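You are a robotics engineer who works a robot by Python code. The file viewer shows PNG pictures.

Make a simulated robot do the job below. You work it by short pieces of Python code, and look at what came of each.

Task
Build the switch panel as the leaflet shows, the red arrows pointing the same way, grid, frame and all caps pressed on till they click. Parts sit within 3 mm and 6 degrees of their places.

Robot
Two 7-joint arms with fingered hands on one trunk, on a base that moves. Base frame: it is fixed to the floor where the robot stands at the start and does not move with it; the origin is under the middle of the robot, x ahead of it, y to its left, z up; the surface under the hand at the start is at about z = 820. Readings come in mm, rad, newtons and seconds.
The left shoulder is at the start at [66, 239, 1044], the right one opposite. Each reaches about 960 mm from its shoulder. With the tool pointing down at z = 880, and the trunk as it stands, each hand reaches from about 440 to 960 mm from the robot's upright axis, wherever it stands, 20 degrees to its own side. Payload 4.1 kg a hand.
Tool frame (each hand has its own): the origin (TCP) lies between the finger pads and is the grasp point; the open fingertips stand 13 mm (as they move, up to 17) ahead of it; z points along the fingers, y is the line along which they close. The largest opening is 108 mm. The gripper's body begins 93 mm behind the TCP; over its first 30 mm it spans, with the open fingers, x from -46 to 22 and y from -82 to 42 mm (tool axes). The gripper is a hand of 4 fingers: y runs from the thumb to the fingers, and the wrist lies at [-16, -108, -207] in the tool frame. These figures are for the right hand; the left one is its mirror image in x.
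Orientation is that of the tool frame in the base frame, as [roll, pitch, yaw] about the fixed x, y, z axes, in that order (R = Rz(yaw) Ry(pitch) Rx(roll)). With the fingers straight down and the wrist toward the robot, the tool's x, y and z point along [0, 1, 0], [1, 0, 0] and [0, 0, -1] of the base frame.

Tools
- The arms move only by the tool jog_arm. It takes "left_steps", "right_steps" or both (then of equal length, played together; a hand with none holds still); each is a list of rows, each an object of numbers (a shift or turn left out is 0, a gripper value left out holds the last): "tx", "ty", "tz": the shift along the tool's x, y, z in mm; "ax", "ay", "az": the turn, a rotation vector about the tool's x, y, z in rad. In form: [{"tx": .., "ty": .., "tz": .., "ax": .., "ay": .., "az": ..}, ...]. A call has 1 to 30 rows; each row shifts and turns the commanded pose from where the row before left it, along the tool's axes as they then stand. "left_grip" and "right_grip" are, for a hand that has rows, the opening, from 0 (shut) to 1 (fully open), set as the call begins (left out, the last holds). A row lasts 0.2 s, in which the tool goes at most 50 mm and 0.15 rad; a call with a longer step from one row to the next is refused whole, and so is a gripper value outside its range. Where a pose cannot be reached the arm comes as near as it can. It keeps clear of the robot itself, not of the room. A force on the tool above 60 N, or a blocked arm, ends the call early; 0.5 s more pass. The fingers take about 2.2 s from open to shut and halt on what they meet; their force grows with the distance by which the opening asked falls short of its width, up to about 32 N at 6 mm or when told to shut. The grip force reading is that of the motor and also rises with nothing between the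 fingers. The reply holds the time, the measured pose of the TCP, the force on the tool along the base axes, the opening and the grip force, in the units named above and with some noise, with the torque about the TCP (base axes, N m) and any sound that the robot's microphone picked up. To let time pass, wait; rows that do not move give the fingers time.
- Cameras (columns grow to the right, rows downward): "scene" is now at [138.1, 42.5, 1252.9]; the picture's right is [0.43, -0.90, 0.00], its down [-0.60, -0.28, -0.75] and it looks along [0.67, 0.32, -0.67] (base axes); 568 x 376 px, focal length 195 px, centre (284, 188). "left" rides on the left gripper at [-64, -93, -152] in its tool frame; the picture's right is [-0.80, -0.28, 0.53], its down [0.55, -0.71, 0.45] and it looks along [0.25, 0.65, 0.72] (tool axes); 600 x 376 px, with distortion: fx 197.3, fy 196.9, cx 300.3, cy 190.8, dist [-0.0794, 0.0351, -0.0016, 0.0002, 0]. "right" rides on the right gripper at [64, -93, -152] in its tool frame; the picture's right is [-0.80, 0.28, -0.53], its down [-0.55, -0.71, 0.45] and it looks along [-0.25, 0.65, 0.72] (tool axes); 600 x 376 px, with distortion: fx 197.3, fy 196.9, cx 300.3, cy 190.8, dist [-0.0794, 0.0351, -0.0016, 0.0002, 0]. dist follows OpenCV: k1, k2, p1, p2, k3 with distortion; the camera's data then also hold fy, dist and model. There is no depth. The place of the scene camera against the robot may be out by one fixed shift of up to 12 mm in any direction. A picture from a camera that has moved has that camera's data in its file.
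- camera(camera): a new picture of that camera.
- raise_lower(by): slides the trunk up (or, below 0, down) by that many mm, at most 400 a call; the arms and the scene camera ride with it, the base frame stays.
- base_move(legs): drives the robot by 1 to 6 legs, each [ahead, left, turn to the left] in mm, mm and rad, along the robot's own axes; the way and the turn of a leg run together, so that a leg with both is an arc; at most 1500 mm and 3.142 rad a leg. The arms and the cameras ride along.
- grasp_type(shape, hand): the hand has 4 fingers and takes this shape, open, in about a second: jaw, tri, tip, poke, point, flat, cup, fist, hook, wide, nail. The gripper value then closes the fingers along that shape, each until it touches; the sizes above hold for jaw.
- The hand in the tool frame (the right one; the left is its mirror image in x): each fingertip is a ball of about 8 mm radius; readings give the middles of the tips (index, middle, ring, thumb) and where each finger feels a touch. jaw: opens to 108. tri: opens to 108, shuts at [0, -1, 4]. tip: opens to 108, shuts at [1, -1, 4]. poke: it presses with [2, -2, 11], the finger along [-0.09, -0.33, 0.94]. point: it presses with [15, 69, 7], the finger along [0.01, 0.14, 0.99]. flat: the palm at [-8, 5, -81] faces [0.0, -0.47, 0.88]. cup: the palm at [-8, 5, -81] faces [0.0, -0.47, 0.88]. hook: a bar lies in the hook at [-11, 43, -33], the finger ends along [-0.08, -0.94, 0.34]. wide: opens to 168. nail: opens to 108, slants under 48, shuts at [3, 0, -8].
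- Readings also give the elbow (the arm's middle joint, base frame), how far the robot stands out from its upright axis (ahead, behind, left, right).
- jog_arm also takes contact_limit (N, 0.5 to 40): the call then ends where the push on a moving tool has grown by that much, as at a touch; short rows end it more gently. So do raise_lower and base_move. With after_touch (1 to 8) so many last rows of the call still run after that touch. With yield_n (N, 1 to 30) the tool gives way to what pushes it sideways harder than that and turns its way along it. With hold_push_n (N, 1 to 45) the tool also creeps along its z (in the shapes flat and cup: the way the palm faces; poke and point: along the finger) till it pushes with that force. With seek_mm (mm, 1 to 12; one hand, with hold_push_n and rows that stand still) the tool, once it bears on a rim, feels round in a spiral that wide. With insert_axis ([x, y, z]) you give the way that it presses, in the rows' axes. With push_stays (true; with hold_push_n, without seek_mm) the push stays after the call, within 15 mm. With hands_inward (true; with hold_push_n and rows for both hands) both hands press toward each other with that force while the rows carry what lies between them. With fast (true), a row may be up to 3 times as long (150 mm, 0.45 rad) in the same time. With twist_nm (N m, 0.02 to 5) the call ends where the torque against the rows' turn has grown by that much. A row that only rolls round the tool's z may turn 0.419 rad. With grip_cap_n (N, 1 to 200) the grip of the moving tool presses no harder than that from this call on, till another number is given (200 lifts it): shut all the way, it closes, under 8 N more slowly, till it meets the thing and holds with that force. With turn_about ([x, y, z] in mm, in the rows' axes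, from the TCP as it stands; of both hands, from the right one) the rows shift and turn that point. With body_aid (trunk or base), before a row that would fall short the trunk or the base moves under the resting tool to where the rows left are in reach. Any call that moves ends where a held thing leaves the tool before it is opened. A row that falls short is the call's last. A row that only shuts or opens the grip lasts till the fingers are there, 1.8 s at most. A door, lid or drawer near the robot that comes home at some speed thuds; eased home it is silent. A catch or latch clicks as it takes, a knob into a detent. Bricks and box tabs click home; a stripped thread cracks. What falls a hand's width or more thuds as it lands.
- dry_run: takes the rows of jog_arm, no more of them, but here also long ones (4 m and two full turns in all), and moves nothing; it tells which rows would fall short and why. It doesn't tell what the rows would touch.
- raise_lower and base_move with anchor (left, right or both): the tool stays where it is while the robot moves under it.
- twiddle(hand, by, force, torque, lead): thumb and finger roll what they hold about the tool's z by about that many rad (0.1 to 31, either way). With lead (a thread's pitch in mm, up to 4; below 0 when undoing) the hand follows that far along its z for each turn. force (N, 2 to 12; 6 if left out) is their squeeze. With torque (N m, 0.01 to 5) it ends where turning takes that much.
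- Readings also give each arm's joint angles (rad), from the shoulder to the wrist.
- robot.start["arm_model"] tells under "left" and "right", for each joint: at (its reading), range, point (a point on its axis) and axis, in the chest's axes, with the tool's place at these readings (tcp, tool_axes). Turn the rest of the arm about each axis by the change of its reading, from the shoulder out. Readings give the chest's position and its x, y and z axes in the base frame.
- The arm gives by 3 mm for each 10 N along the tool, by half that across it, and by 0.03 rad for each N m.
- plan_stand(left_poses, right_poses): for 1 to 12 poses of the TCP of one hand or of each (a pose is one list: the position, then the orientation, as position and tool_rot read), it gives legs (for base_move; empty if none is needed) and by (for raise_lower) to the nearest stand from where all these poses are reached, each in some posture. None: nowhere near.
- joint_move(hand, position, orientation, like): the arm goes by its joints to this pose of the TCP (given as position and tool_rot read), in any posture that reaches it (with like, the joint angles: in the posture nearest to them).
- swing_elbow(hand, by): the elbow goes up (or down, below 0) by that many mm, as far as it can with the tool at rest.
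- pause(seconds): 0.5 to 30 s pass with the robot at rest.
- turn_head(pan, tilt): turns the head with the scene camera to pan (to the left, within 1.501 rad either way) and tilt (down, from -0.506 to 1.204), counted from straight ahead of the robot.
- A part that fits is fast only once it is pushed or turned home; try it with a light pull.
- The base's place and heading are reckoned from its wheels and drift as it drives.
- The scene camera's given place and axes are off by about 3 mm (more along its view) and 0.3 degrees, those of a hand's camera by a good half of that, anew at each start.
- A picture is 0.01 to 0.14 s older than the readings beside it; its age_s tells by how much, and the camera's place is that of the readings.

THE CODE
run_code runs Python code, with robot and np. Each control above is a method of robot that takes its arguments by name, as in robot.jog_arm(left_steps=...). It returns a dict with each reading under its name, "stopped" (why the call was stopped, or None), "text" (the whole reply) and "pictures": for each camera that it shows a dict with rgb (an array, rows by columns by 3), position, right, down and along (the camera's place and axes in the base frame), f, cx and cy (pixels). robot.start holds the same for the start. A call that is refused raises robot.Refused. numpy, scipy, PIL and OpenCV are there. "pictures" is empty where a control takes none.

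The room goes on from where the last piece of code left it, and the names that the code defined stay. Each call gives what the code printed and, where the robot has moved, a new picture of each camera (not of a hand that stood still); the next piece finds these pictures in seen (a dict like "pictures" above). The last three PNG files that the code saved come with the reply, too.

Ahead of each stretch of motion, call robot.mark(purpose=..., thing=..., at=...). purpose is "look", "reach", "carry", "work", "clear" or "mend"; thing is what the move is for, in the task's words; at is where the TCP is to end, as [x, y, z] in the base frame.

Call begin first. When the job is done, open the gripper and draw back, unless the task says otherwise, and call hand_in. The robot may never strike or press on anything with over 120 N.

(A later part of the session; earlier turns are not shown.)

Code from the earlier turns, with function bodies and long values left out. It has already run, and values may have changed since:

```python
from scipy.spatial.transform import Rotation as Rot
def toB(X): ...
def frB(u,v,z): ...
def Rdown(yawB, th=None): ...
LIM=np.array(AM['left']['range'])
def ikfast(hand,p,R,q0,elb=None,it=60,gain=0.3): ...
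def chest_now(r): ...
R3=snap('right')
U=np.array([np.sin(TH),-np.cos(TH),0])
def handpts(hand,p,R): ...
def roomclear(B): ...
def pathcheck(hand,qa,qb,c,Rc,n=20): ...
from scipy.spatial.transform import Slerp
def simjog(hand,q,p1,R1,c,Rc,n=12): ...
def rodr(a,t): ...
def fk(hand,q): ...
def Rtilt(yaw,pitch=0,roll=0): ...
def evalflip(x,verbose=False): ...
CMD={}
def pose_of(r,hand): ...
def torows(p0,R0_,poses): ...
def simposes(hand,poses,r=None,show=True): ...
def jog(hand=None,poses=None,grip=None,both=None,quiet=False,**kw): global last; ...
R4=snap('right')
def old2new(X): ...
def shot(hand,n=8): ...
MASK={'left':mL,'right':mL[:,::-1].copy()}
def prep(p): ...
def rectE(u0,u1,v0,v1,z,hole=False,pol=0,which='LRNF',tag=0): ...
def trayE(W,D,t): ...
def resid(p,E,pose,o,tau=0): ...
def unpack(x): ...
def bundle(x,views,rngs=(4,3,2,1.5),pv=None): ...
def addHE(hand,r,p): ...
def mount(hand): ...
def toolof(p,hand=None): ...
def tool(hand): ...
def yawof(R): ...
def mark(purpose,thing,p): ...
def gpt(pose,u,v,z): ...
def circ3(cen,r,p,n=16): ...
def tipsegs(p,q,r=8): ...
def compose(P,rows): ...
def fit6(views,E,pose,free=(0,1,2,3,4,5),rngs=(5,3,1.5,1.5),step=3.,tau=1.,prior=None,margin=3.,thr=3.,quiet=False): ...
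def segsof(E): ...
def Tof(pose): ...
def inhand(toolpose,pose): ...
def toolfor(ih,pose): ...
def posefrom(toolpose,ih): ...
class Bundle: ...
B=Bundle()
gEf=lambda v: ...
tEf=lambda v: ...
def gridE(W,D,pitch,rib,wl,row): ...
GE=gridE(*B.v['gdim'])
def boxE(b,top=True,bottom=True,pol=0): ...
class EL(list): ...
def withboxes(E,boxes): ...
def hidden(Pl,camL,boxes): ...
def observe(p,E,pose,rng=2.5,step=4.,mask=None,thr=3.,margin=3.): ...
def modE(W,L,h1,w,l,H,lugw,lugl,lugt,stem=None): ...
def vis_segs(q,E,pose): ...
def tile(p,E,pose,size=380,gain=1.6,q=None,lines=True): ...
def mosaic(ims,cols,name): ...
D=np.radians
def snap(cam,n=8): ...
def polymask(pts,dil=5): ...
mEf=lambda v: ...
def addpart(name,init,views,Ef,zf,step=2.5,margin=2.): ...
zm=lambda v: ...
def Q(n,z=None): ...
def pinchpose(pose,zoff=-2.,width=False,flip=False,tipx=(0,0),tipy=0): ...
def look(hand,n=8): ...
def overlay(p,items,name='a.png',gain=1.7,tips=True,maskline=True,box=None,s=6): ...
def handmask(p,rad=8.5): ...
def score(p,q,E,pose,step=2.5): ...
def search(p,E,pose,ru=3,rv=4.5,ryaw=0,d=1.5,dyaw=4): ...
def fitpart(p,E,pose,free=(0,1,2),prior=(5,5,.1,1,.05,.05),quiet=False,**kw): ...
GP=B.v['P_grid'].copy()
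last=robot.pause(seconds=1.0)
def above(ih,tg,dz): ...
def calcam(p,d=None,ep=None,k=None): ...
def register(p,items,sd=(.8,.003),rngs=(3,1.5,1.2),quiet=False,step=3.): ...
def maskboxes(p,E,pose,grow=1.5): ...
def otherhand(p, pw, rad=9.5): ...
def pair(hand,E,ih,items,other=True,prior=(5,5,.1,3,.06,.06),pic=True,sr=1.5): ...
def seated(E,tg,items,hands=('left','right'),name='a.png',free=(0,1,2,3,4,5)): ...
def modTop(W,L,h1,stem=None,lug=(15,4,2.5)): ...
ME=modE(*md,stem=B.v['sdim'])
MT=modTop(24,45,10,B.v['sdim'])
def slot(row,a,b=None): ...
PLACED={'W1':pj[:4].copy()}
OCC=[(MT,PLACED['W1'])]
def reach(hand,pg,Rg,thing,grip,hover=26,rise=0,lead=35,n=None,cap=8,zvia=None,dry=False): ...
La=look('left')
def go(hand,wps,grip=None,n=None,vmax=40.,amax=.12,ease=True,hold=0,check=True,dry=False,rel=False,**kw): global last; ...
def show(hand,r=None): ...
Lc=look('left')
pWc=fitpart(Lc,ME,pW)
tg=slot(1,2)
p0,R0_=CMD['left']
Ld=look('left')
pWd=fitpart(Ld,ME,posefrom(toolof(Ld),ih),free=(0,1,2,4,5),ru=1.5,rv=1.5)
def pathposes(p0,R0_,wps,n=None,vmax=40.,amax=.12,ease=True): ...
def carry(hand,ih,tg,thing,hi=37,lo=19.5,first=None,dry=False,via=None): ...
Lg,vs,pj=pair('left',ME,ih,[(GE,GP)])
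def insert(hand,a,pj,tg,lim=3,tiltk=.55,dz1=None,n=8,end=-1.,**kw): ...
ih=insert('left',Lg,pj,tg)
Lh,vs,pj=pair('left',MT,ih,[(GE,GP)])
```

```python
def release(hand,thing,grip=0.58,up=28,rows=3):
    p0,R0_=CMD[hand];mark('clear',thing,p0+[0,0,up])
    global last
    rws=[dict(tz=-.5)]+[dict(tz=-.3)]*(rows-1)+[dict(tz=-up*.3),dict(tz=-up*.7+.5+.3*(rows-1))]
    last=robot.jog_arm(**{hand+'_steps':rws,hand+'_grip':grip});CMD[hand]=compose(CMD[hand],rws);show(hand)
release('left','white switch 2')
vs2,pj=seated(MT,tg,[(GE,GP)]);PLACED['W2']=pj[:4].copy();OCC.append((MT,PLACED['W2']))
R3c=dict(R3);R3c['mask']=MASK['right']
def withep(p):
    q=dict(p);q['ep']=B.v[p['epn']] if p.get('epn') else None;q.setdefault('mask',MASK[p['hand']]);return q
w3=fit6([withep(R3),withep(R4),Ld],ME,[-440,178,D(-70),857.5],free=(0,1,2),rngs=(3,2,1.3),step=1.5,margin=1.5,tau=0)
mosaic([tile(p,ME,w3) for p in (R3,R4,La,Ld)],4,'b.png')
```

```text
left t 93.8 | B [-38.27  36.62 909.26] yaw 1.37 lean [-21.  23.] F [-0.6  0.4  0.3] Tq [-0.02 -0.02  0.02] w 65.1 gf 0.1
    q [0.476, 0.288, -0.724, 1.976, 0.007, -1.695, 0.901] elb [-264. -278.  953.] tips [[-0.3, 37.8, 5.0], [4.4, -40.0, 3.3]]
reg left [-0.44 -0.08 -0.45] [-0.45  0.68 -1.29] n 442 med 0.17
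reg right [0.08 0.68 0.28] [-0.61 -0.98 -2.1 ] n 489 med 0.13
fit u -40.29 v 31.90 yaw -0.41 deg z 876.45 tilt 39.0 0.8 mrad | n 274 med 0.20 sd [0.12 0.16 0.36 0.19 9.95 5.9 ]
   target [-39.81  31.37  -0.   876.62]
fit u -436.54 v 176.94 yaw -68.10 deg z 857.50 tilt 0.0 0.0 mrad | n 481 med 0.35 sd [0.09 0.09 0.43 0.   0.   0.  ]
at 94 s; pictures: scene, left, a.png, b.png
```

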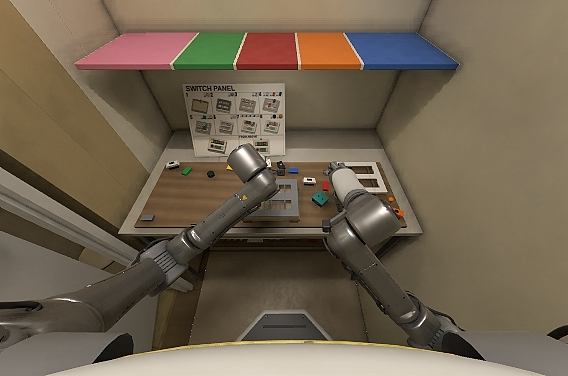

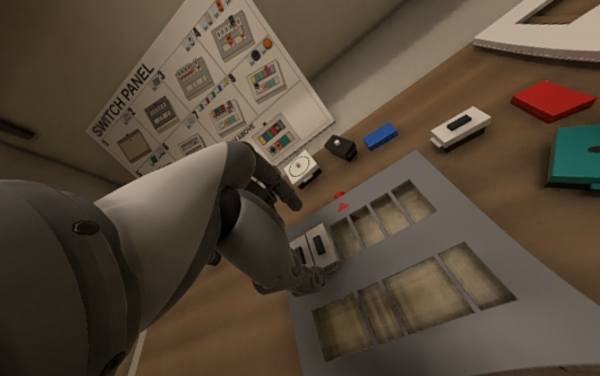

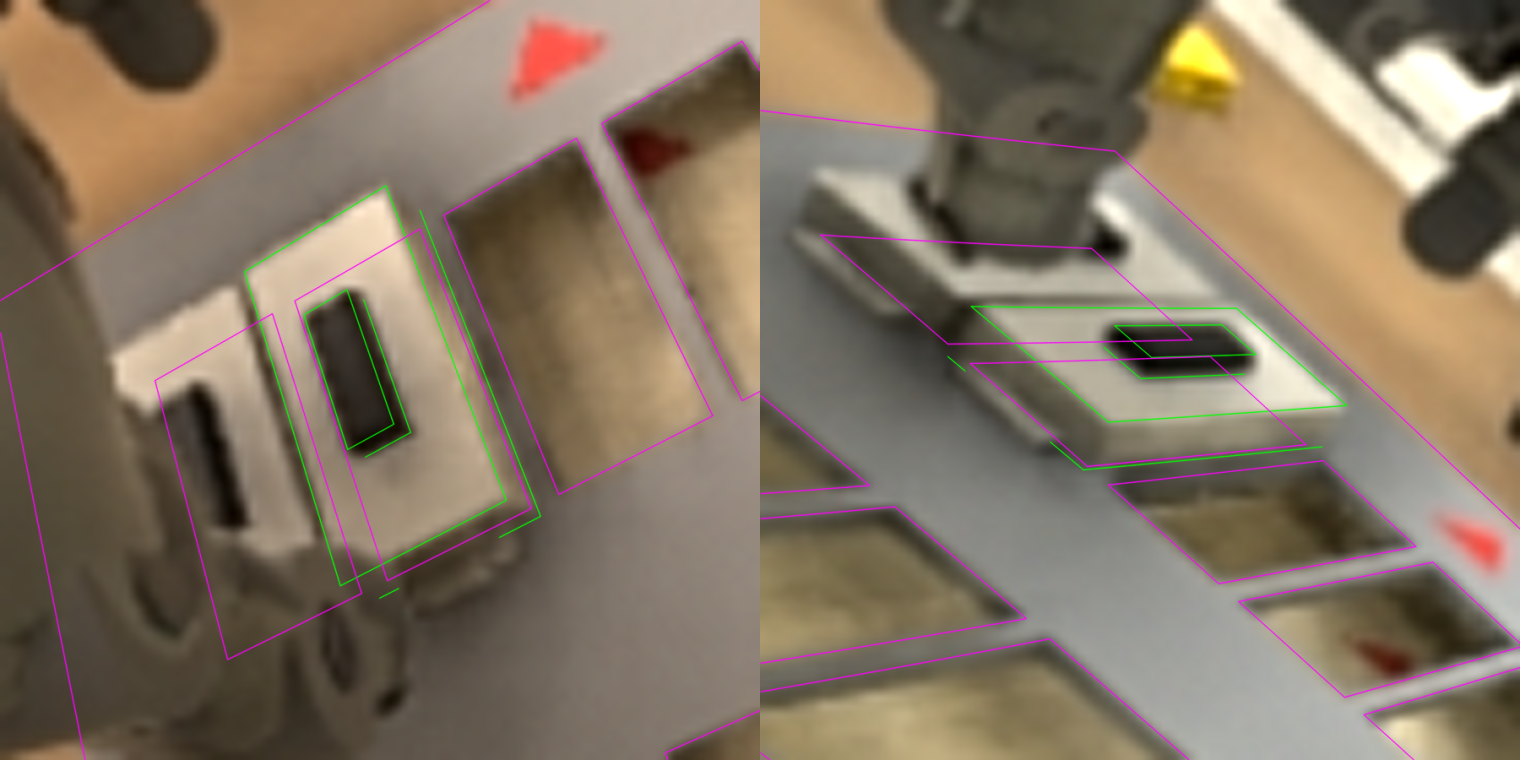

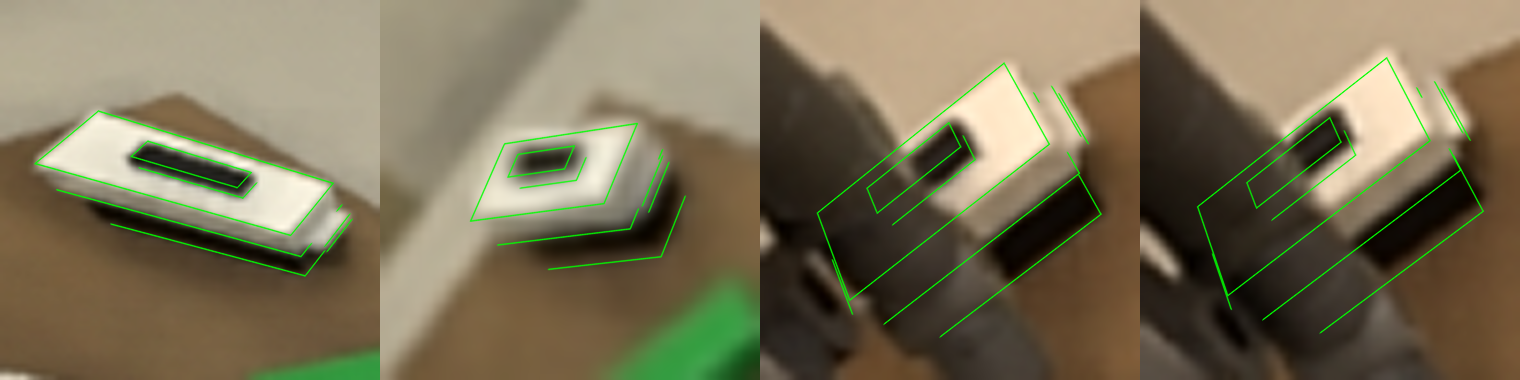

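```python
pW=w3[:4].copy()
pg,Rg=pinchpose(pW,zoff=0,width=True,tipx=(1.2,0),tipy=-2)
print(np.degrees(yawof(Rg)))
ps_=reach('left',pg,Rg,'white switch 3',0.38,dry=True)
ih_=inhand((pg,Rg),pW);tg=slot(1,6);tg3=tg.copy()
for yw in (0,np.pi):
    t_=tg.copy();t_[2]+=yw;h1=above(ih_,t_,37);print(np.degrees(yawof(h1[1])))
h1=above(ih_,tg+[0,0,np.pi,0],37);h2=above(ih_,tg+[0,0,np.pi,0],0)
simposes('left',ps_+pathposes(pg,Rg,[(pg+[0,0,40],Rg),h1,h2]))
```

```text
21.895677949621604
left sim: err 0.0 limit margin 0.31 q [ 0.54  0.68 -0.27  1.35  0.4  -1.21  0.65] elbow [-404. -265. 1037.] hand[R,L,shelf,table,leaf] [491.  27. 143.   6.  23.] elb [810. 153. 469. 178. 534.] rows 14
89.97681459222068
-90.02318540777932
left sim: err 0.0 limit margin 0.31 q [ 0.76  0.42 -0.79  1.7   1.18 -1.29 -0.52] elbow [-288. -194. 1034.] hand[R,L,shelf,table,leaf] [400.  27. 143.   0.  13.] elb [810. 153. 394. 178. 496.] rows 35
at 94 s; pictures: none, as the robot has not moved
```

```python
def reach(hand,pg,Rg,thing,grip,hover=26,rise=0,lead=35,n=None,cap=8,zvia=None,dry=False,via=None):
    p0,R0_=CMD[hand];d=pg-p0;d[2]=0;d/=np.linalg.norm(d)
    wps=([(p0+[0,0,rise]+6*d,R0_,25)] if rise else [])+(via or [])+[(pg+[0,0,zvia or hover+24]-lead*d,Rg),(pg+[0,0,hover+12],Rg,22),(pg+[0,0,hover],Rg,8)]
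    if not dry: mark('reach',thing,pg)
    return go(hand,wps,grip=grip,hold=1,n=n,grip_cap_n=cap,dry=dry)
reach('left',pg,Rg,'white switch 3',0.38)
La=look('left');pW=fitpart(La,ME,pW,ru=1.5,rv=1.5)[:4];overlay(La,[(ME,pW)])
```

```text
left sim: err 0.0 limit margin 0.31 q [ 0.54  0.68 -0.27  1.35  0.4  -1.21  0.65] elbow [-404. -265. 1037.] hand[R,L,shelf,table,leaf] [490.  27. 145.   6.  23.] elb [809. 153. 469. 178. 534.] rows 16
left t 97.8 | B [-436.63  181.91  882.51] yaw 21.87 lean [-5. -2.] F [-0.  -0.6 -0.5] Tq [-0.02 -0.03 -0.01] w 41.3 gf 0.0
    q [0.543, 0.679, -0.279, 1.349, 0.391, -1.21, 0.656] elb [-402. -262. 1035.] tips [[0.2, 27.7, 3.8], [1.4, -27.9, 3.2]]
    meas-cmd [-0.45  2.67 -0.99] [0. 5. 0.]
fit u -433.97 v 178.68 yaw -68.02 deg z 857.50 tilt 0.0 0.0 mrad | n 149 med 0.17 sd [0.09 0.08 0.38 0.   0.   0.  ]
at 98 s; pictures: scene, left, a.png
```

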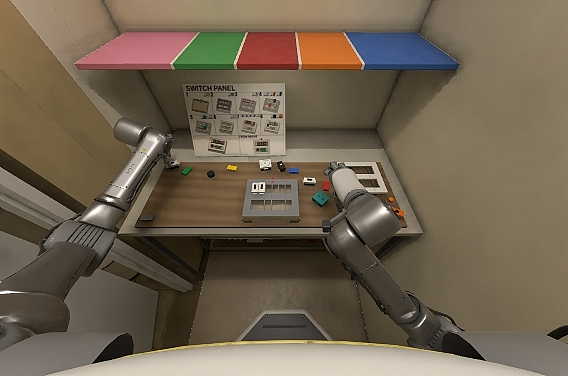

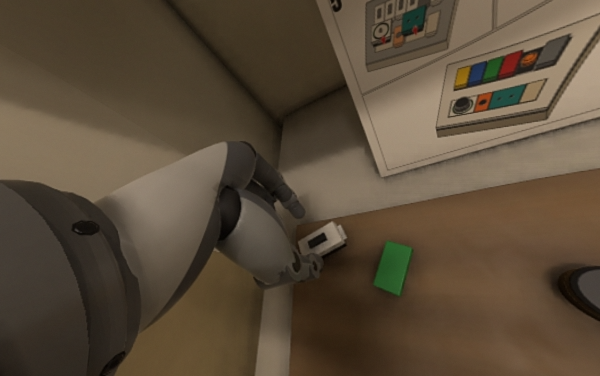

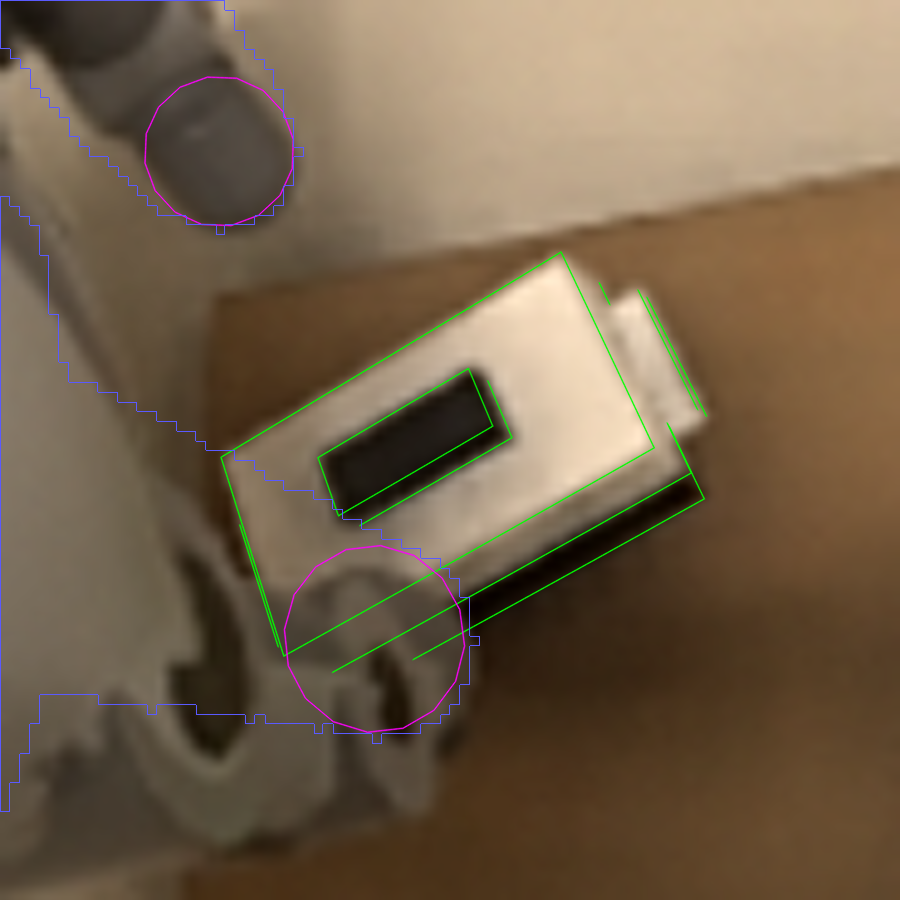

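```python
def pinch(hand,pg,Rg,thing,E,pW,grip=0.3,cap=8,lift=16,hold=5,pic=True):
    mark('reach',thing,pg)
    pm,Rm=tool(hand);dz=.6*(pm[2]-CMD[hand][0][2])
    r=go(hand,[(pg+[0,0,13+dz],Rg),(pg+[0,0,dz],Rg)],n=3,ease=False,rel=True,contact_limit=5,check=False)
    if r['stopped']: print('STOPPED on the way down');return None,None
    go(hand,[],grip=grip,grip_cap_n=cap,hold=hold)
    Lc=look(hand);pWc=fitpart(Lc,E,pW);ih=inhand(toolof(Lc),pWc);print('in hand',ih[0])
    if pic: overlay(Lc,[(E,pWc)])
    return Lc,ih
pg,Rg=pinchpose(pW,zoff=-.8,width=True,tipx=(.8,0),tipy=-2)
Lc,ih=pinch('left',pg,Rg,'white switch 3',ME,pW,grip=0.1)
```

```text
left t 99.3 | B [-433.57  179.62  855.87] yaw 21.96 lean [5. 1.] F [-0.5  0.2  0. ] Tq [-0.03  0.02  0.02] w 41.3 gf 0.1
    q [0.524, 0.654, -0.288, 1.311, 0.372, -1.154, 0.661] elb [-397. -268. 1028.] tips [[0.2, 27.7, 3.8], [1.4, -27.9, 3.2]]
    meas-cmd [ 0.1   0.08 -1.03] [ 1. -2.  1.]
left t 101.8 | B [-433.74  179.64  856.02] yaw 21.97 lean [5. 1.] F [0.3 0.1 0.6] Tq [ 0.05 -0.01 -0.03] w 19.3 gf 8.0
    q [0.524, 0.654, -0.288, 1.311, 0.37, -1.154, 0.661] elb [-397. -268. 1028.] tips [[0.1, 15.9, 3.7], [0.9, -19.2, 3.3]]
   >> left_mean force: [0.01, -0.08, 0.12]
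   >> left_touch: [[0.3, 11.2, 4.5], -, -, [1.1, -13.4, 2.7]]
    meas-cmd [-0.13  0.05 -0.37] [ 1. -1.  0.]
fit u -433.58 v 176.84 yaw -67.62 deg z 857.50 tilt 0.0 0.0 mrad | n 98 med 0.19 sd [0.1  0.11 0.48 0.   0.   0.  ]
in hand [ 0.89 -2.66 -1.49]
at 102 s; pictures: scene, left, a.png
```

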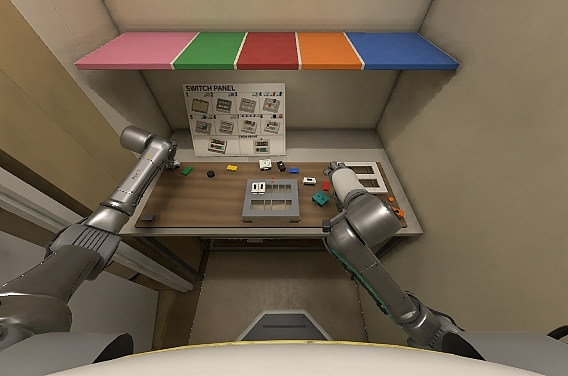

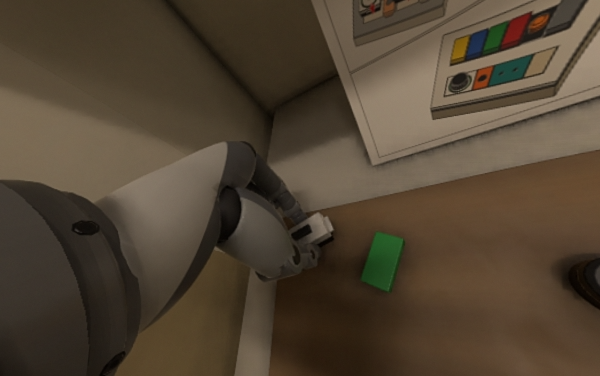

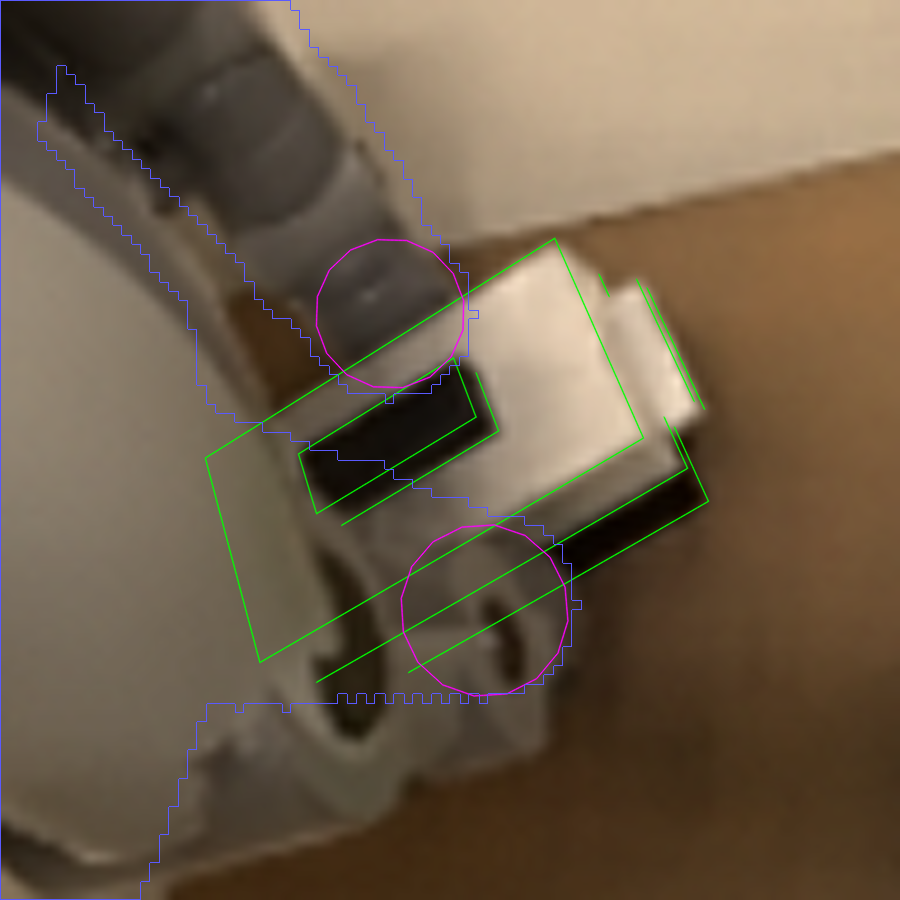

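```python
tg=slot(1,6)+[0,0,-np.pi,0]
carry('left',ih,tg,'white switch 3',first=42)
Lg,vs,pj=pair('left',ME,ih,[(GE,GP)]);print(tg,inhand(toolof(Lg),pj)[0])
```

```text
left sim: err 0.0 limit margin 0.66 q [ 0.78  0.42 -0.78  1.72  1.2  -1.32 -0.49] elbow [-288. -186. 1040.] hand[R,L,shelf,table,leaf] [399.  31. 153.   0.  11.] elb [828. 157. 390. 184. 493.] rows 26
left t 107.8 | B [ 62.87  29.96 894.19] yaw -90.33 lean [-1. -8.] F [ 0.3 -0.3 -0.3] Tq [0.   0.01 0.03] w 18.9 gf 7.8
    q [0.785, 0.428, -0.791, 1.717, 1.203, -1.302, -0.49] elb [-292. -185. 1045.] tips [[-0.6, 16.3, 4.9], [0.9, -19.2, 3.3]]
   >> left_touch: [[-1.0, 11.3, 4.0], -, -, [-0.2, -13.3, 2.9]]
    meas-cmd [ 0.02 -0.46 -0.44] [ 0. -3. -2.]
reg left [ 0.28 -1.01  0.01] [ 1.04  0.49 -1.36] n 371 med 0.19
reg right [ 0.32 -0.34 -0.89] [ 0.26 -3.24 -0.72] n 422 med 0.11
fit u 61.57 v 29.96 yaw -181.88 deg z 895.20 tilt 20.3 11.2 mrad | n 221 med 0.22 sd [ 0.09  0.12  0.41  0.13 13.46  7.32]
[ 60.19  31.33  -3.14 876.62] [-0.02 -1.3  -1.  ]
at 108 s; pictures: scene, left, a.png
```

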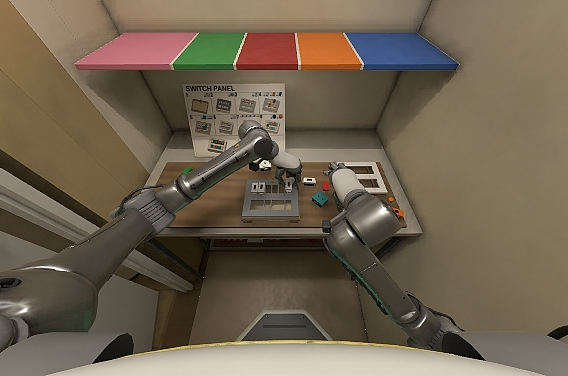

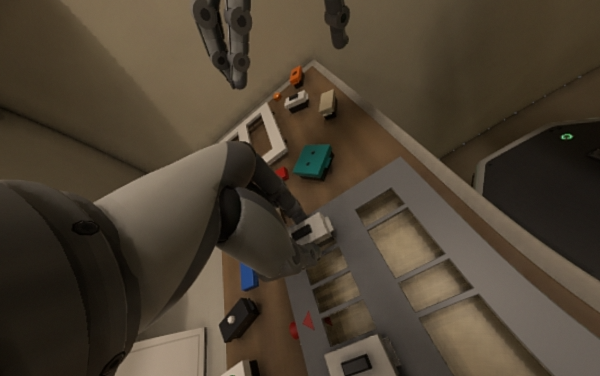

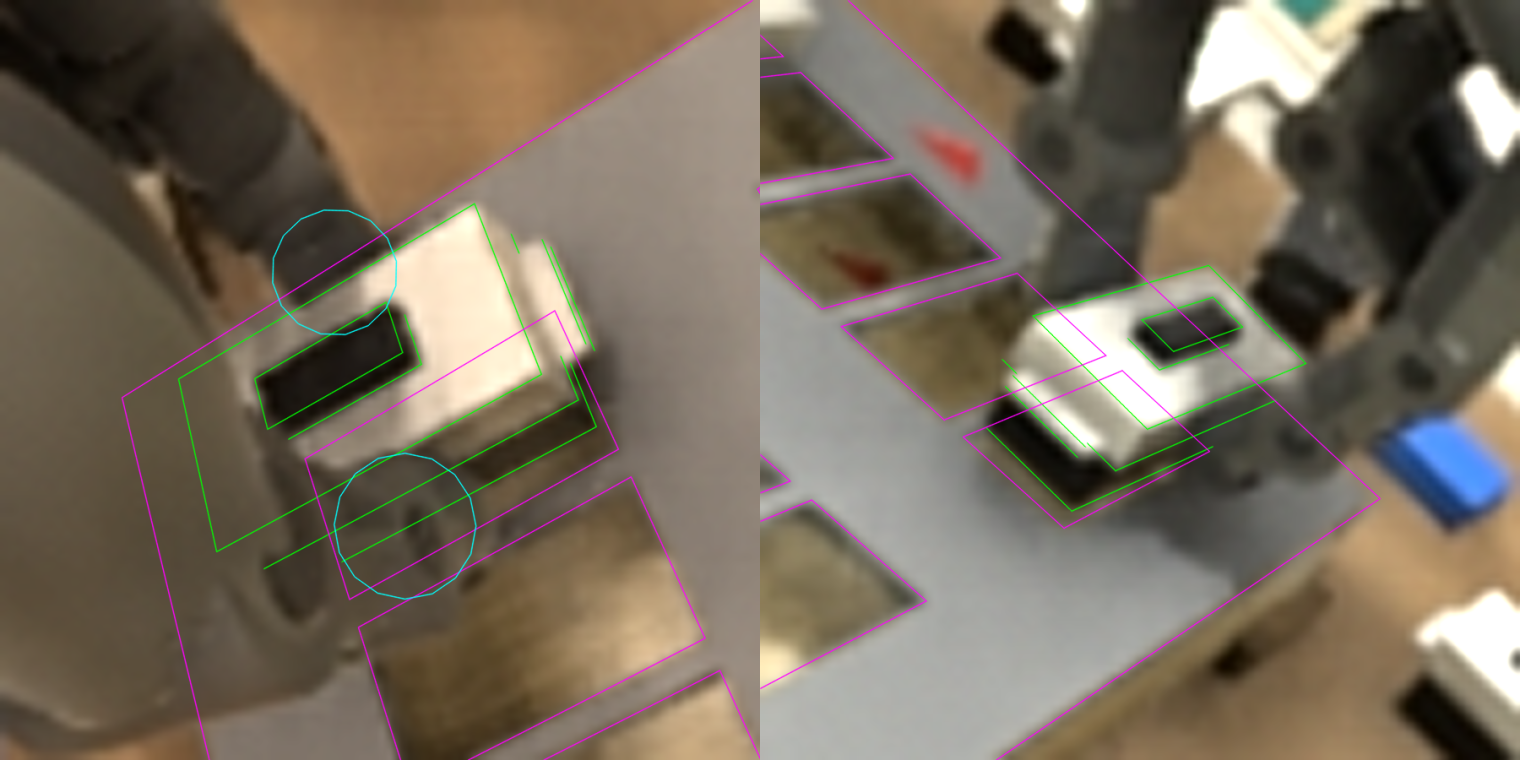

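```python
pj_=pj.copy();pj_[5]*=.5
ih=insert('left',Lg,pj_,tg,tiltk=.3)
Lh,vs,pj=pair('left',MT,ih,[(GE,GP)]);print(tg)
```

```text
left t 110.0 | B [ 61.35  32.83 879.61] yaw -88.58 lean [3. 0.] F [ 0.3 -0.4  0.9] Tq [-0.02  0.02  0.01] w 18.9 gf 8.7
    q [0.761, 0.426, -0.798, 1.71, 1.169, -1.271, -0.483] elb [-296. -191. 1037.] tips [[-0.6, 16.3, 4.9], [0.9, -19.2, 3.3]]
   >> left_touch: [[-1.2, 11.4, 5.5], -, -, [-0.5, -12.0, 2.8]]
   >> stopped in row 9 (left hand): the force on the tool changed by as much as was asked; the commanded pose now lies on the row's line, as far along as the tool got
reg left [ 0.42 -2.37 -1.77] [ 1.85  1.08 -3.12] n 359 med 0.19
reg right [ 0.22 -0.26 -0.89] [ 0.11 -2.69 -0.53] n 407 med 0.10
fit u 60.17 v 31.41 yaw 180.19 deg z 882.17 tilt 29.9 -3.4 mrad | n 152 med 0.18 sd [ 0.09  0.14  0.43  0.15 13.71  8.42]
[ 60.19  31.33  -3.14 876.62]
at 110 s; pictures: scene, left, a.png
```

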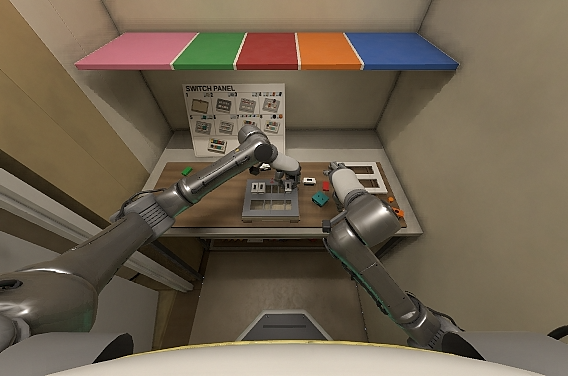

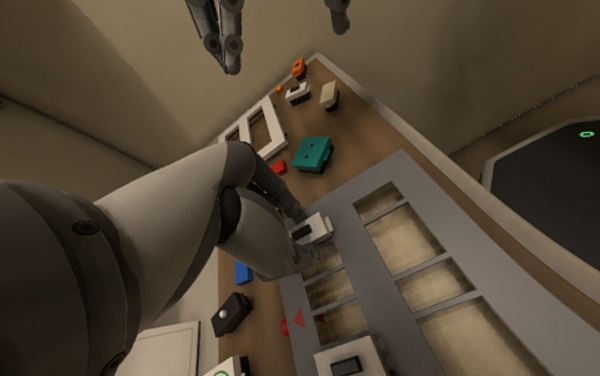

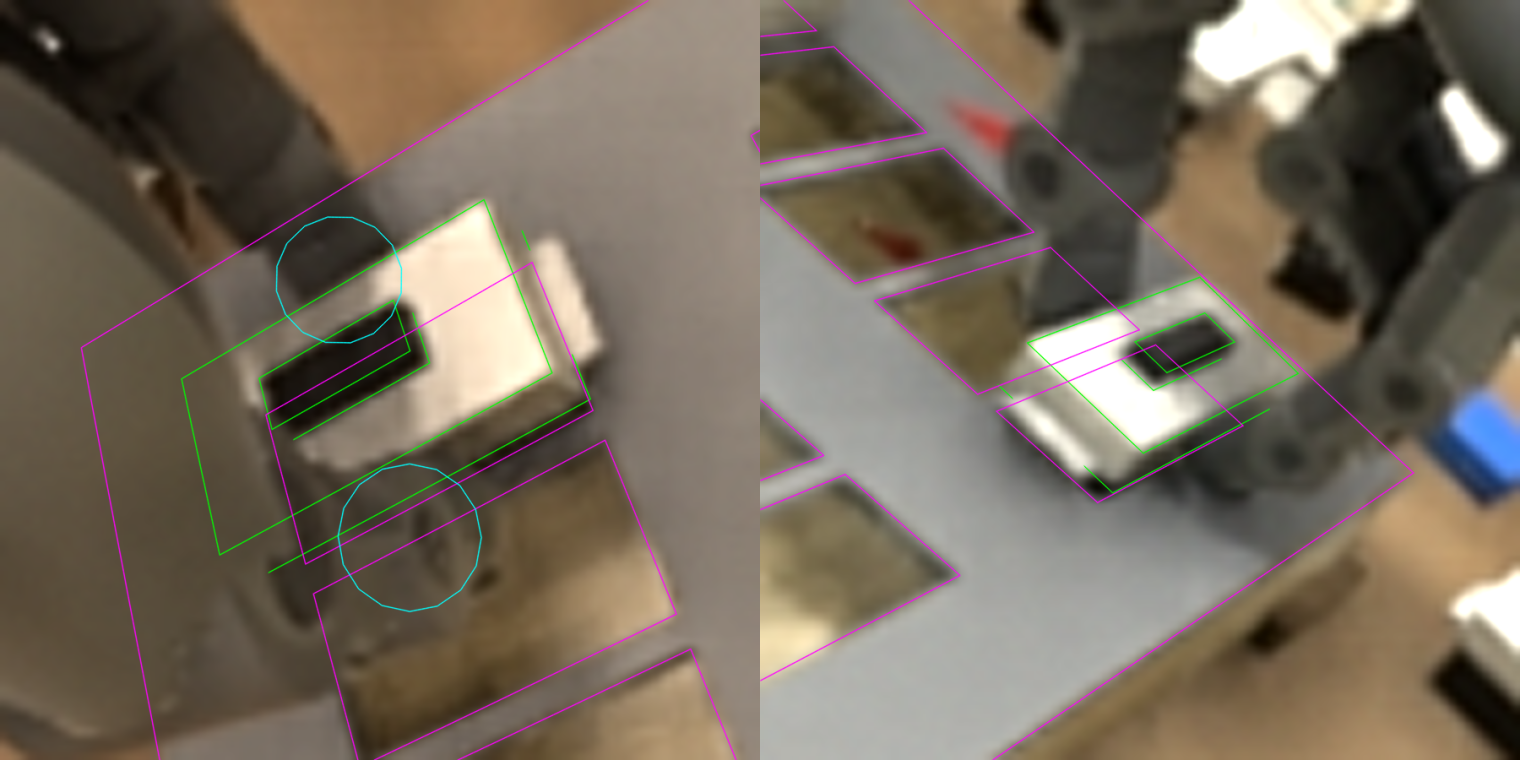

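```python
release('left','white switch 3',grip=0.33,up=30)
vs3,pj=seated(MT,tg,[(GE,GP)]);PLACED['W3']=pj[:4].copy();OCC.append((MT,PLACED['W3']))
def go2(wl,wr,gl=None,gr=None,hold=1,dry=False,**kw):
    global last
    W={'left':wl,'right':wr};n=max(len(pathposes(*CMD[h_],W[h_])) for h_ in W);args={};RW={}
    for h_,g in (('left',gl),('right',gr)):
        poses=pathposes(*CMD[h_],W[h_],n=n);poses+=[poses[-1]]*hold;simposes(h_,poses);W[h_]=poses
        RW[h_]=args[h_+'_steps']=torows(*CMD[h_],poses)
        if g is not None: args[h_+'_grip']=float(g)
    def cloud(h_,P): 
        wr_=P[0]+P[1]@np.array([16 if h_=='left' else -16,-108,-207.]);return np.vstack([handpts(h_,*P),wr_,wr_+[0,0,30]])
    print('hands apart',round(min(np.linalg.norm(cloud('left',a)[:,None]-cloud('right',b)[None],axis=2).min() for a,b in zip(W['left'],W['right']))))
    if dry: return
    last=robot.jog_arm(**args,**kw)
    for h_ in W:
        p,R=show(h_)
        if last['stopped']: CMD[h_]=(p,R)
        else:
            CMD[h_]=compose(CMD[h_],RW[h_]);print('    meas-cmd',toB(p)-toB(CMD[h_][0]),np.round(1000*Rot.from_matrix(CMD[h_][1].T@R).as_rotvec()))
    return last
def reachwps(hand,pg,Rg,hover=26,lead=35,zvia=None):
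    p0,R0_=CMD[hand];d=pg-p0;d[2]=0;d/=np.linalg.norm(d)
    return [(pg+[0,0,zvia or hover+24]-lead*d,Rg),(pg+[0,0,hover+12],Rg,22),(pg+[0,0,hover],Rg,8)]
pr_=np.mean([tool('right')[0],CMD['right'][0]],0);CMD['right']=(pr_,tool('right')[1])
WAITL=(frB(-205,-5,925),Rdown(D(-40)))
pW=Q('W4');pg,Rg=pinchpose(pW,zoff=0,tipx=(-1.7,0),tipy=-2)
go2([(CMD['left'][0]+[0,0,15]-40*U,CMD['left'][1]),WAITL],reachwps('right',pg,Rg),dry=True)
```

```text
left t 112.4 | B [ 59.64  31.18 910.45] yaw -88.41 lean [ 1. -0.] F [-0.2  0.4 -0.4] Tq [-0.02  0.02  0.03] w 37.5 gf 0.0
    q [0.791, 0.442, -0.777, 1.758, 1.19, -1.309, -0.438] elb [-294. -184. 1048.] tips [[0.4, 25.8, 4.1], [1.3, -26.4, 2.2]]
reg left [ 0.21 -1.59  0.29] [ 3.4  -1.88 -1.19] n 380 med 0.16
reg right [ 0.24 -0.36 -0.75] [ 0.14 -3.28 -0.56] n 445 med 0.13
fit u 59.69 v 31.58 yaw -179.79 deg z 876.35 tilt 10.8 -2.7 mrad | n 253 med 0.13 sd [ 0.06  0.13  0.31  0.12 11.15  6.45]
   target [ 60.19  31.33  -3.14 876.62]
left sim: err 0.0 limit margin 0.32 q [ 0.3   0.85 -0.41  2.19  0.88 -1.27  0.16] elbow [-463. -355. 1035.] hand[R,L,shelf,table,leaf] [405. 247. 184.  34. 188.] elb [837. 153. 393. 192. 497.] rows 19
right sim: err 0.0 limit margin 0.10 q [ 0.8   0.62 -0.76  1.61  1.38 -1.23 -0.67] elbow [ 453. -193. 1075.] hand[R,L,shelf,table,leaf] [266. 605. 186.   6. 130.] elb [ 29. 966. 388. 219. 517.] rows 19
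hands apart 29
at 112 s; pictures: scene, left, a.png
```

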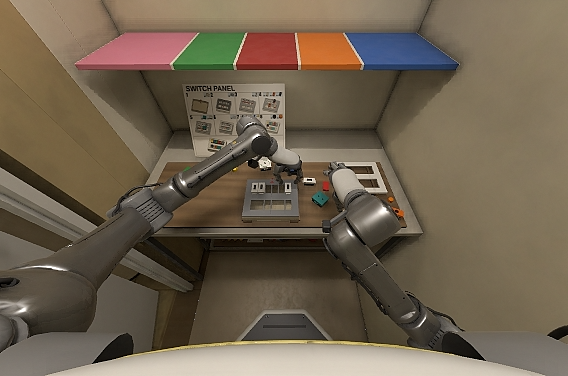

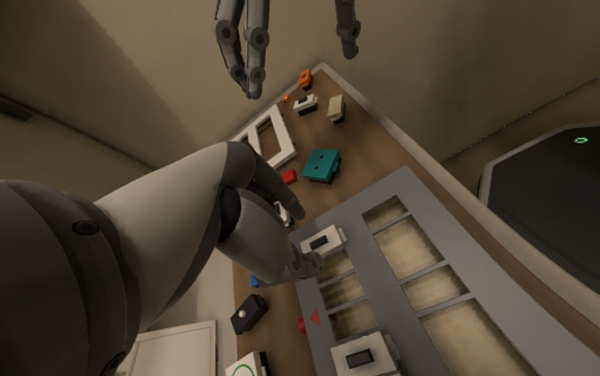

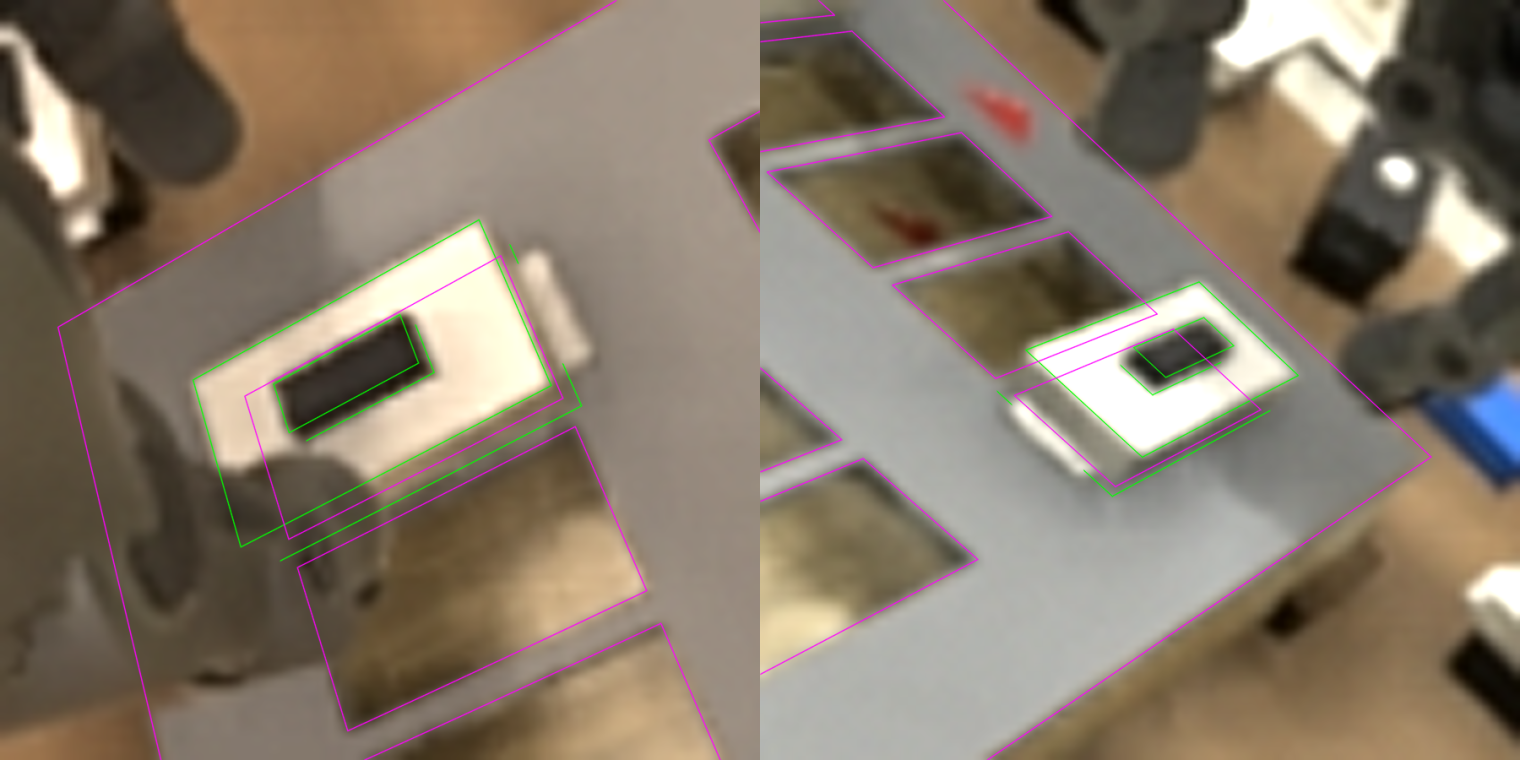

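```python
def simtrace(hand,poses,q=None,r=None):
    r=r or last; c,Rc=chest_now(r); q0=np.array(r[hand+'_joint angles']);q=q0 if q is None else q
    pm,Rm,_,_=fk(hand,q0); off=Rc.T@(pose_of(r,hand)[0]-c)-pm;E=[];em=0;lm=9
    for p,R in poses:
        q,e,P=ikfast(hand,Rc.T@(p-c)-off,Rc.T@R,q,it=8);E.append(toB(c+Rc@P[3]));em=max(em,e);lm=min(lm,np.min(np.minimum(q-LIM[:,0],LIM[:,1]-q)))
    return q,np.array(E),em,lm
def simswing(hand,q,by=-200,r=None):
    r=r or last; c,Rc=chest_now(r);p,R,P,A=fk(hand,q);z0=P[3][2]
    for i in range(80):
        pp,RR,P,A=fk(hand,q);J=np.vstack([np.cross(A,pp-P).T,200*A.T]);n=np.linalg.svd(J)[2][-1]
        Je=np.cross(A,P[3]-P).T;Je[:,3:]=0;g=(Je@n)[2]
        if abs(g)<8 or abs(P[3][2]-z0)>abs(by): break
        q,e,P=ikfast(hand,p,R,q+n*np.sign(g)*np.sign(by)*.03,it=3)
    return q,toB(c+Rc@P[3])
p0,R0_=CMD['right']
def rep(name,poses,q=None):
    q,E,em,lm=simtrace('right',poses,q);print(name,'max u',E[:,0].max().round(),'end',E[-1].round(),'err %.1f lim %.2f'%(em,lm),q);return q
for via in [None,(frB(150,60,950),Rdown(D(10))),(frB(130,80,940),Rdown(D(20))),(frB(146,82,925),Rdown(D(30)))]:
    w=([via] if via else [])+[(pg+[0,0,40],Rg),(pg,Rg)]
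    q1=rep('W4',pathposes(p0,R0_,w))
print(simswing('right',np.array(last['right_joint angles'])))
h3=(frB(-15,35,915),Rdown(0))
q2=rep('to slot',pathposes(pg,Rg,[(pg+[0,0,45],Rg),h3]),q1)
q2s,e=simswing('right',q2);print('swung',q2s,e)
for nm,P_ in [('W5',(frB(355,-25,860),Rdown(D(-30)))),('beige',(frB(272,-67,860),Rdown(D(52)))),('orange',(frB(445,-58,860),Rdown(D(-25)))),('teal',(frB(184,1,860),Rdown(D(-43)))),('black',(frB(35,170,860),Rdown(D(22)))),('frame',(frB(350,113,850),Rdown(0))),('oknob',(frB(455,8,850),Rdown(D(-20)))),('blue',(frB(92,155,850),Rdown(D(88))))]:
    for qq in (q2,q2s): rep(nm,pathposes(*h3,[(P_[0]+[0,0,50],P_[1]),P_]),qq)
```

```text
W4 max u 499.0 end [ 448. -197. 1066.] err 0.0 lim 0.10 [ 0.78  0.6  -0.78  1.57  1.37 -1.2  -0.71]
W4 max u 401.0 end [ 394. -221. 1009.] err 0.0 lim 0.11 [ 0.65  0.4  -0.48  1.54  1.15 -1.46 -0.8 ]
W4 max u 409.0 end [ 402. -218. 1015.] err 0.0 lim 0.12 [ 0.67  0.43 -0.52  1.55  1.18 -1.43 -0.78]
W4 max u 422.0 end [ 413. -214. 1024.] err 0.0 lim 0.11 [ 0.68  0.46 -0.57  1.55  1.22 -1.38 -0.77]
(array([-0.04,  0.06, -0.54,  2.41, -0.4 , -1.34,  0.2 ]), array([ 294.27, -475.82,  888.05]))
to slot max u 419.0 end [ 225. -269.  959.] err 0.0 lim 0.29 [ 0.57 -0.05 -0.77  1.7  -0.15 -1.71  0.9 ]
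swung [ 0.48 -0.2  -0.63  1.67 -0.31 -1.67  0.72] [ 179.09 -303.46  950.13]
W5 max u 411.0 end [ 409. -414.  914.] err 0.0 lim 0.16 [ 0.11  0.35 -0.33  2.09 -0.14 -1.67  0.9 ]
W5 max u 340.0 end [ 339. -418.  897.] err 0.0 lim 0.21 [ 0.1   0.15 -0.18  2.06 -0.26 -1.64  0.68]
beige max u 532.0 end [ 520. -416.  974.] err 0.0 lim 0.21 [ 0.12  0.69 -0.37  2.22  0.85 -1.31 -0.16]
beige max u 450.0 end [ 441. -425.  925.] err 0.0 lim 0.22 [ 0.08  0.43 -0.18  2.21  0.77 -1.54 -0.35]
orange max u 470.0 end [ 460. -470.  929.] err 0.0 lim 0.20 [-0.03  0.48 -0.13  2.16  0.06 -1.54  0.73]
orange max u 397.0 end [ 388. -458.  902.] err 0.0 lim 0.22 [-0.    0.26  0.01  2.14 -0.03 -1.56  0.49]
teal max u 282.0 end [ 282. -344.  915.] err 1.1 lim 0.00 [ 0.31  0.05 -0.59  1.82 -0.44 -1.89  1.24]
teal max u 229.0 end [ 229. -367.  911.] err 0.0 lim 0.10 [ 0.26 -0.1  -0.45  1.78 -0.61 -1.79  1.07]
black max u 279.0 end [ 278. -204. 1004.] err 0.0 lim 0.36 [ 0.74  0.11 -0.65  1.32  0.28 -1.21  0.46]
black max u 239.0 end [ 239. -222.  991.] err 0.0 lim 0.24 [ 0.7  -0.01 -0.47  1.29  0.16 -1.24  0.31]
frame max u 448.0 end [ 441. -315.  963.] err 0.0 lim 0.30 [ 0.37  0.47 -0.31  1.72  0.3  -1.31  0.47]
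frame max u 389.0 end [ 385. -315.  941.] err 0.0 lim 0.22 [ 0.37  0.3  -0.14  1.69  0.2  -1.37  0.27]
oknob max u 479.0 end [ 469. -417.  940.] err 0.0 lim 0.25 [ 0.1   0.51 -0.14  1.96  0.16 -1.43  0.65]
oknob max u 412.0 end [ 404. -406.  915.] err 0.0 lim 0.22 [ 0.13  0.31  0.02  1.95  0.06 -1.47  0.43]
blue max u 361.0 end [ 336. -151. 1074.] err 0.0 lim 0.31 [ 0.92  0.32 -0.64  1.1   1.29 -1.29 -0.95]
blue max u 322.0 end [ 310. -161. 1055.] err 0.0 lim 0.21 [ 0.88  0.22 -0.46  1.08  1.13 -1.4  -1.  ]
at 112 s; pictures: none, as the robot has not moved
```

```python
mark('clear','white switch 3',WAITL[0])
go('left',[(CMD['left'][0]+[0,0,12]-40*U,CMD['left'][1]),WAITL],grip=0.58,hold=0)
mark('reach','white switch 4',pg)
last=robot.grasp_type(shape='tip',hand='right')
reach('right',pg,Rg,'white switch 4',0.58,via=[(frB(152,58,950),Rdown(D(12)))],lead=8,zvia=46)
Ra=look('right');pW=fitpart(Ra,ME,pW,ru=3,rv=3)[:4];overlay(Ra,[(ME,pW)]);print(Q('W4'))
```

```text
left sim: err 0.0 limit margin 0.32 q [ 0.3   0.86 -0.41  2.19  0.88 -1.27  0.16] elbow [-464. -355. 1036.] hand[R,L,shelf,table,leaf] [415. 247. 186.  37. 187.] elb [845. 152. 394. 194. 499.] rows 10
left t 115.4 | B [-204.03   -6.29  925.43] yaw -40.38 lean [-3. -4.] F [-0.2  0.5 -0.4] Tq [-0.   -0.03  0.04] w 60.4 gf 0.1
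    q [0.302, 0.852, -0.415, 2.196, 0.878, -1.278, 0.161] elb [-466. -352. 1035.] tips [[0.6, 39.2, 4.2], [4.5, -39.6, 2.9]]
    meas-cmd [ 0.97 -1.29  0.43] [ 5. -0.  7.]
right sim: err 0.0 limit margin 0.11 q [ 0.68  0.42 -0.47  1.59  1.17 -1.49 -0.75] elbow [ 397. -215. 1018.] hand[R,L,shelf,table,leaf] [282. 605. 149.   6. 130.] elb [135. 879. 429. 172. 507.] rows 21
right t 120.7 | B [143.11  82.03 881.76] yaw 86.37 lean [ 3. -1.] F [-0.  -0.4 -0.4] Tq [ 0.02 -0.02 -0.02] w 64.9 gf 0.1
    q [0.674, 0.419, -0.469, 1.592, 1.173, -1.491, -0.754] elb [ 399. -216. 1019.] tips [[0.7, 39.5, 3.1], [-3.8, -39.7, 2.8]]
    meas-cmd [-1.15  0.91 -1.7 ] [3. 1. 0.]
fit u 147.03 v 82.81 yaw 86.79 deg z 857.47 tilt 0.0 0.0 mrad | n 171 med 0.19 sd [0.11 0.06 0.32 0.   0.   0.  ]
[146.36  82.69   1.51 857.47]
at 121 s; pictures: scene, right, left, a.png
```

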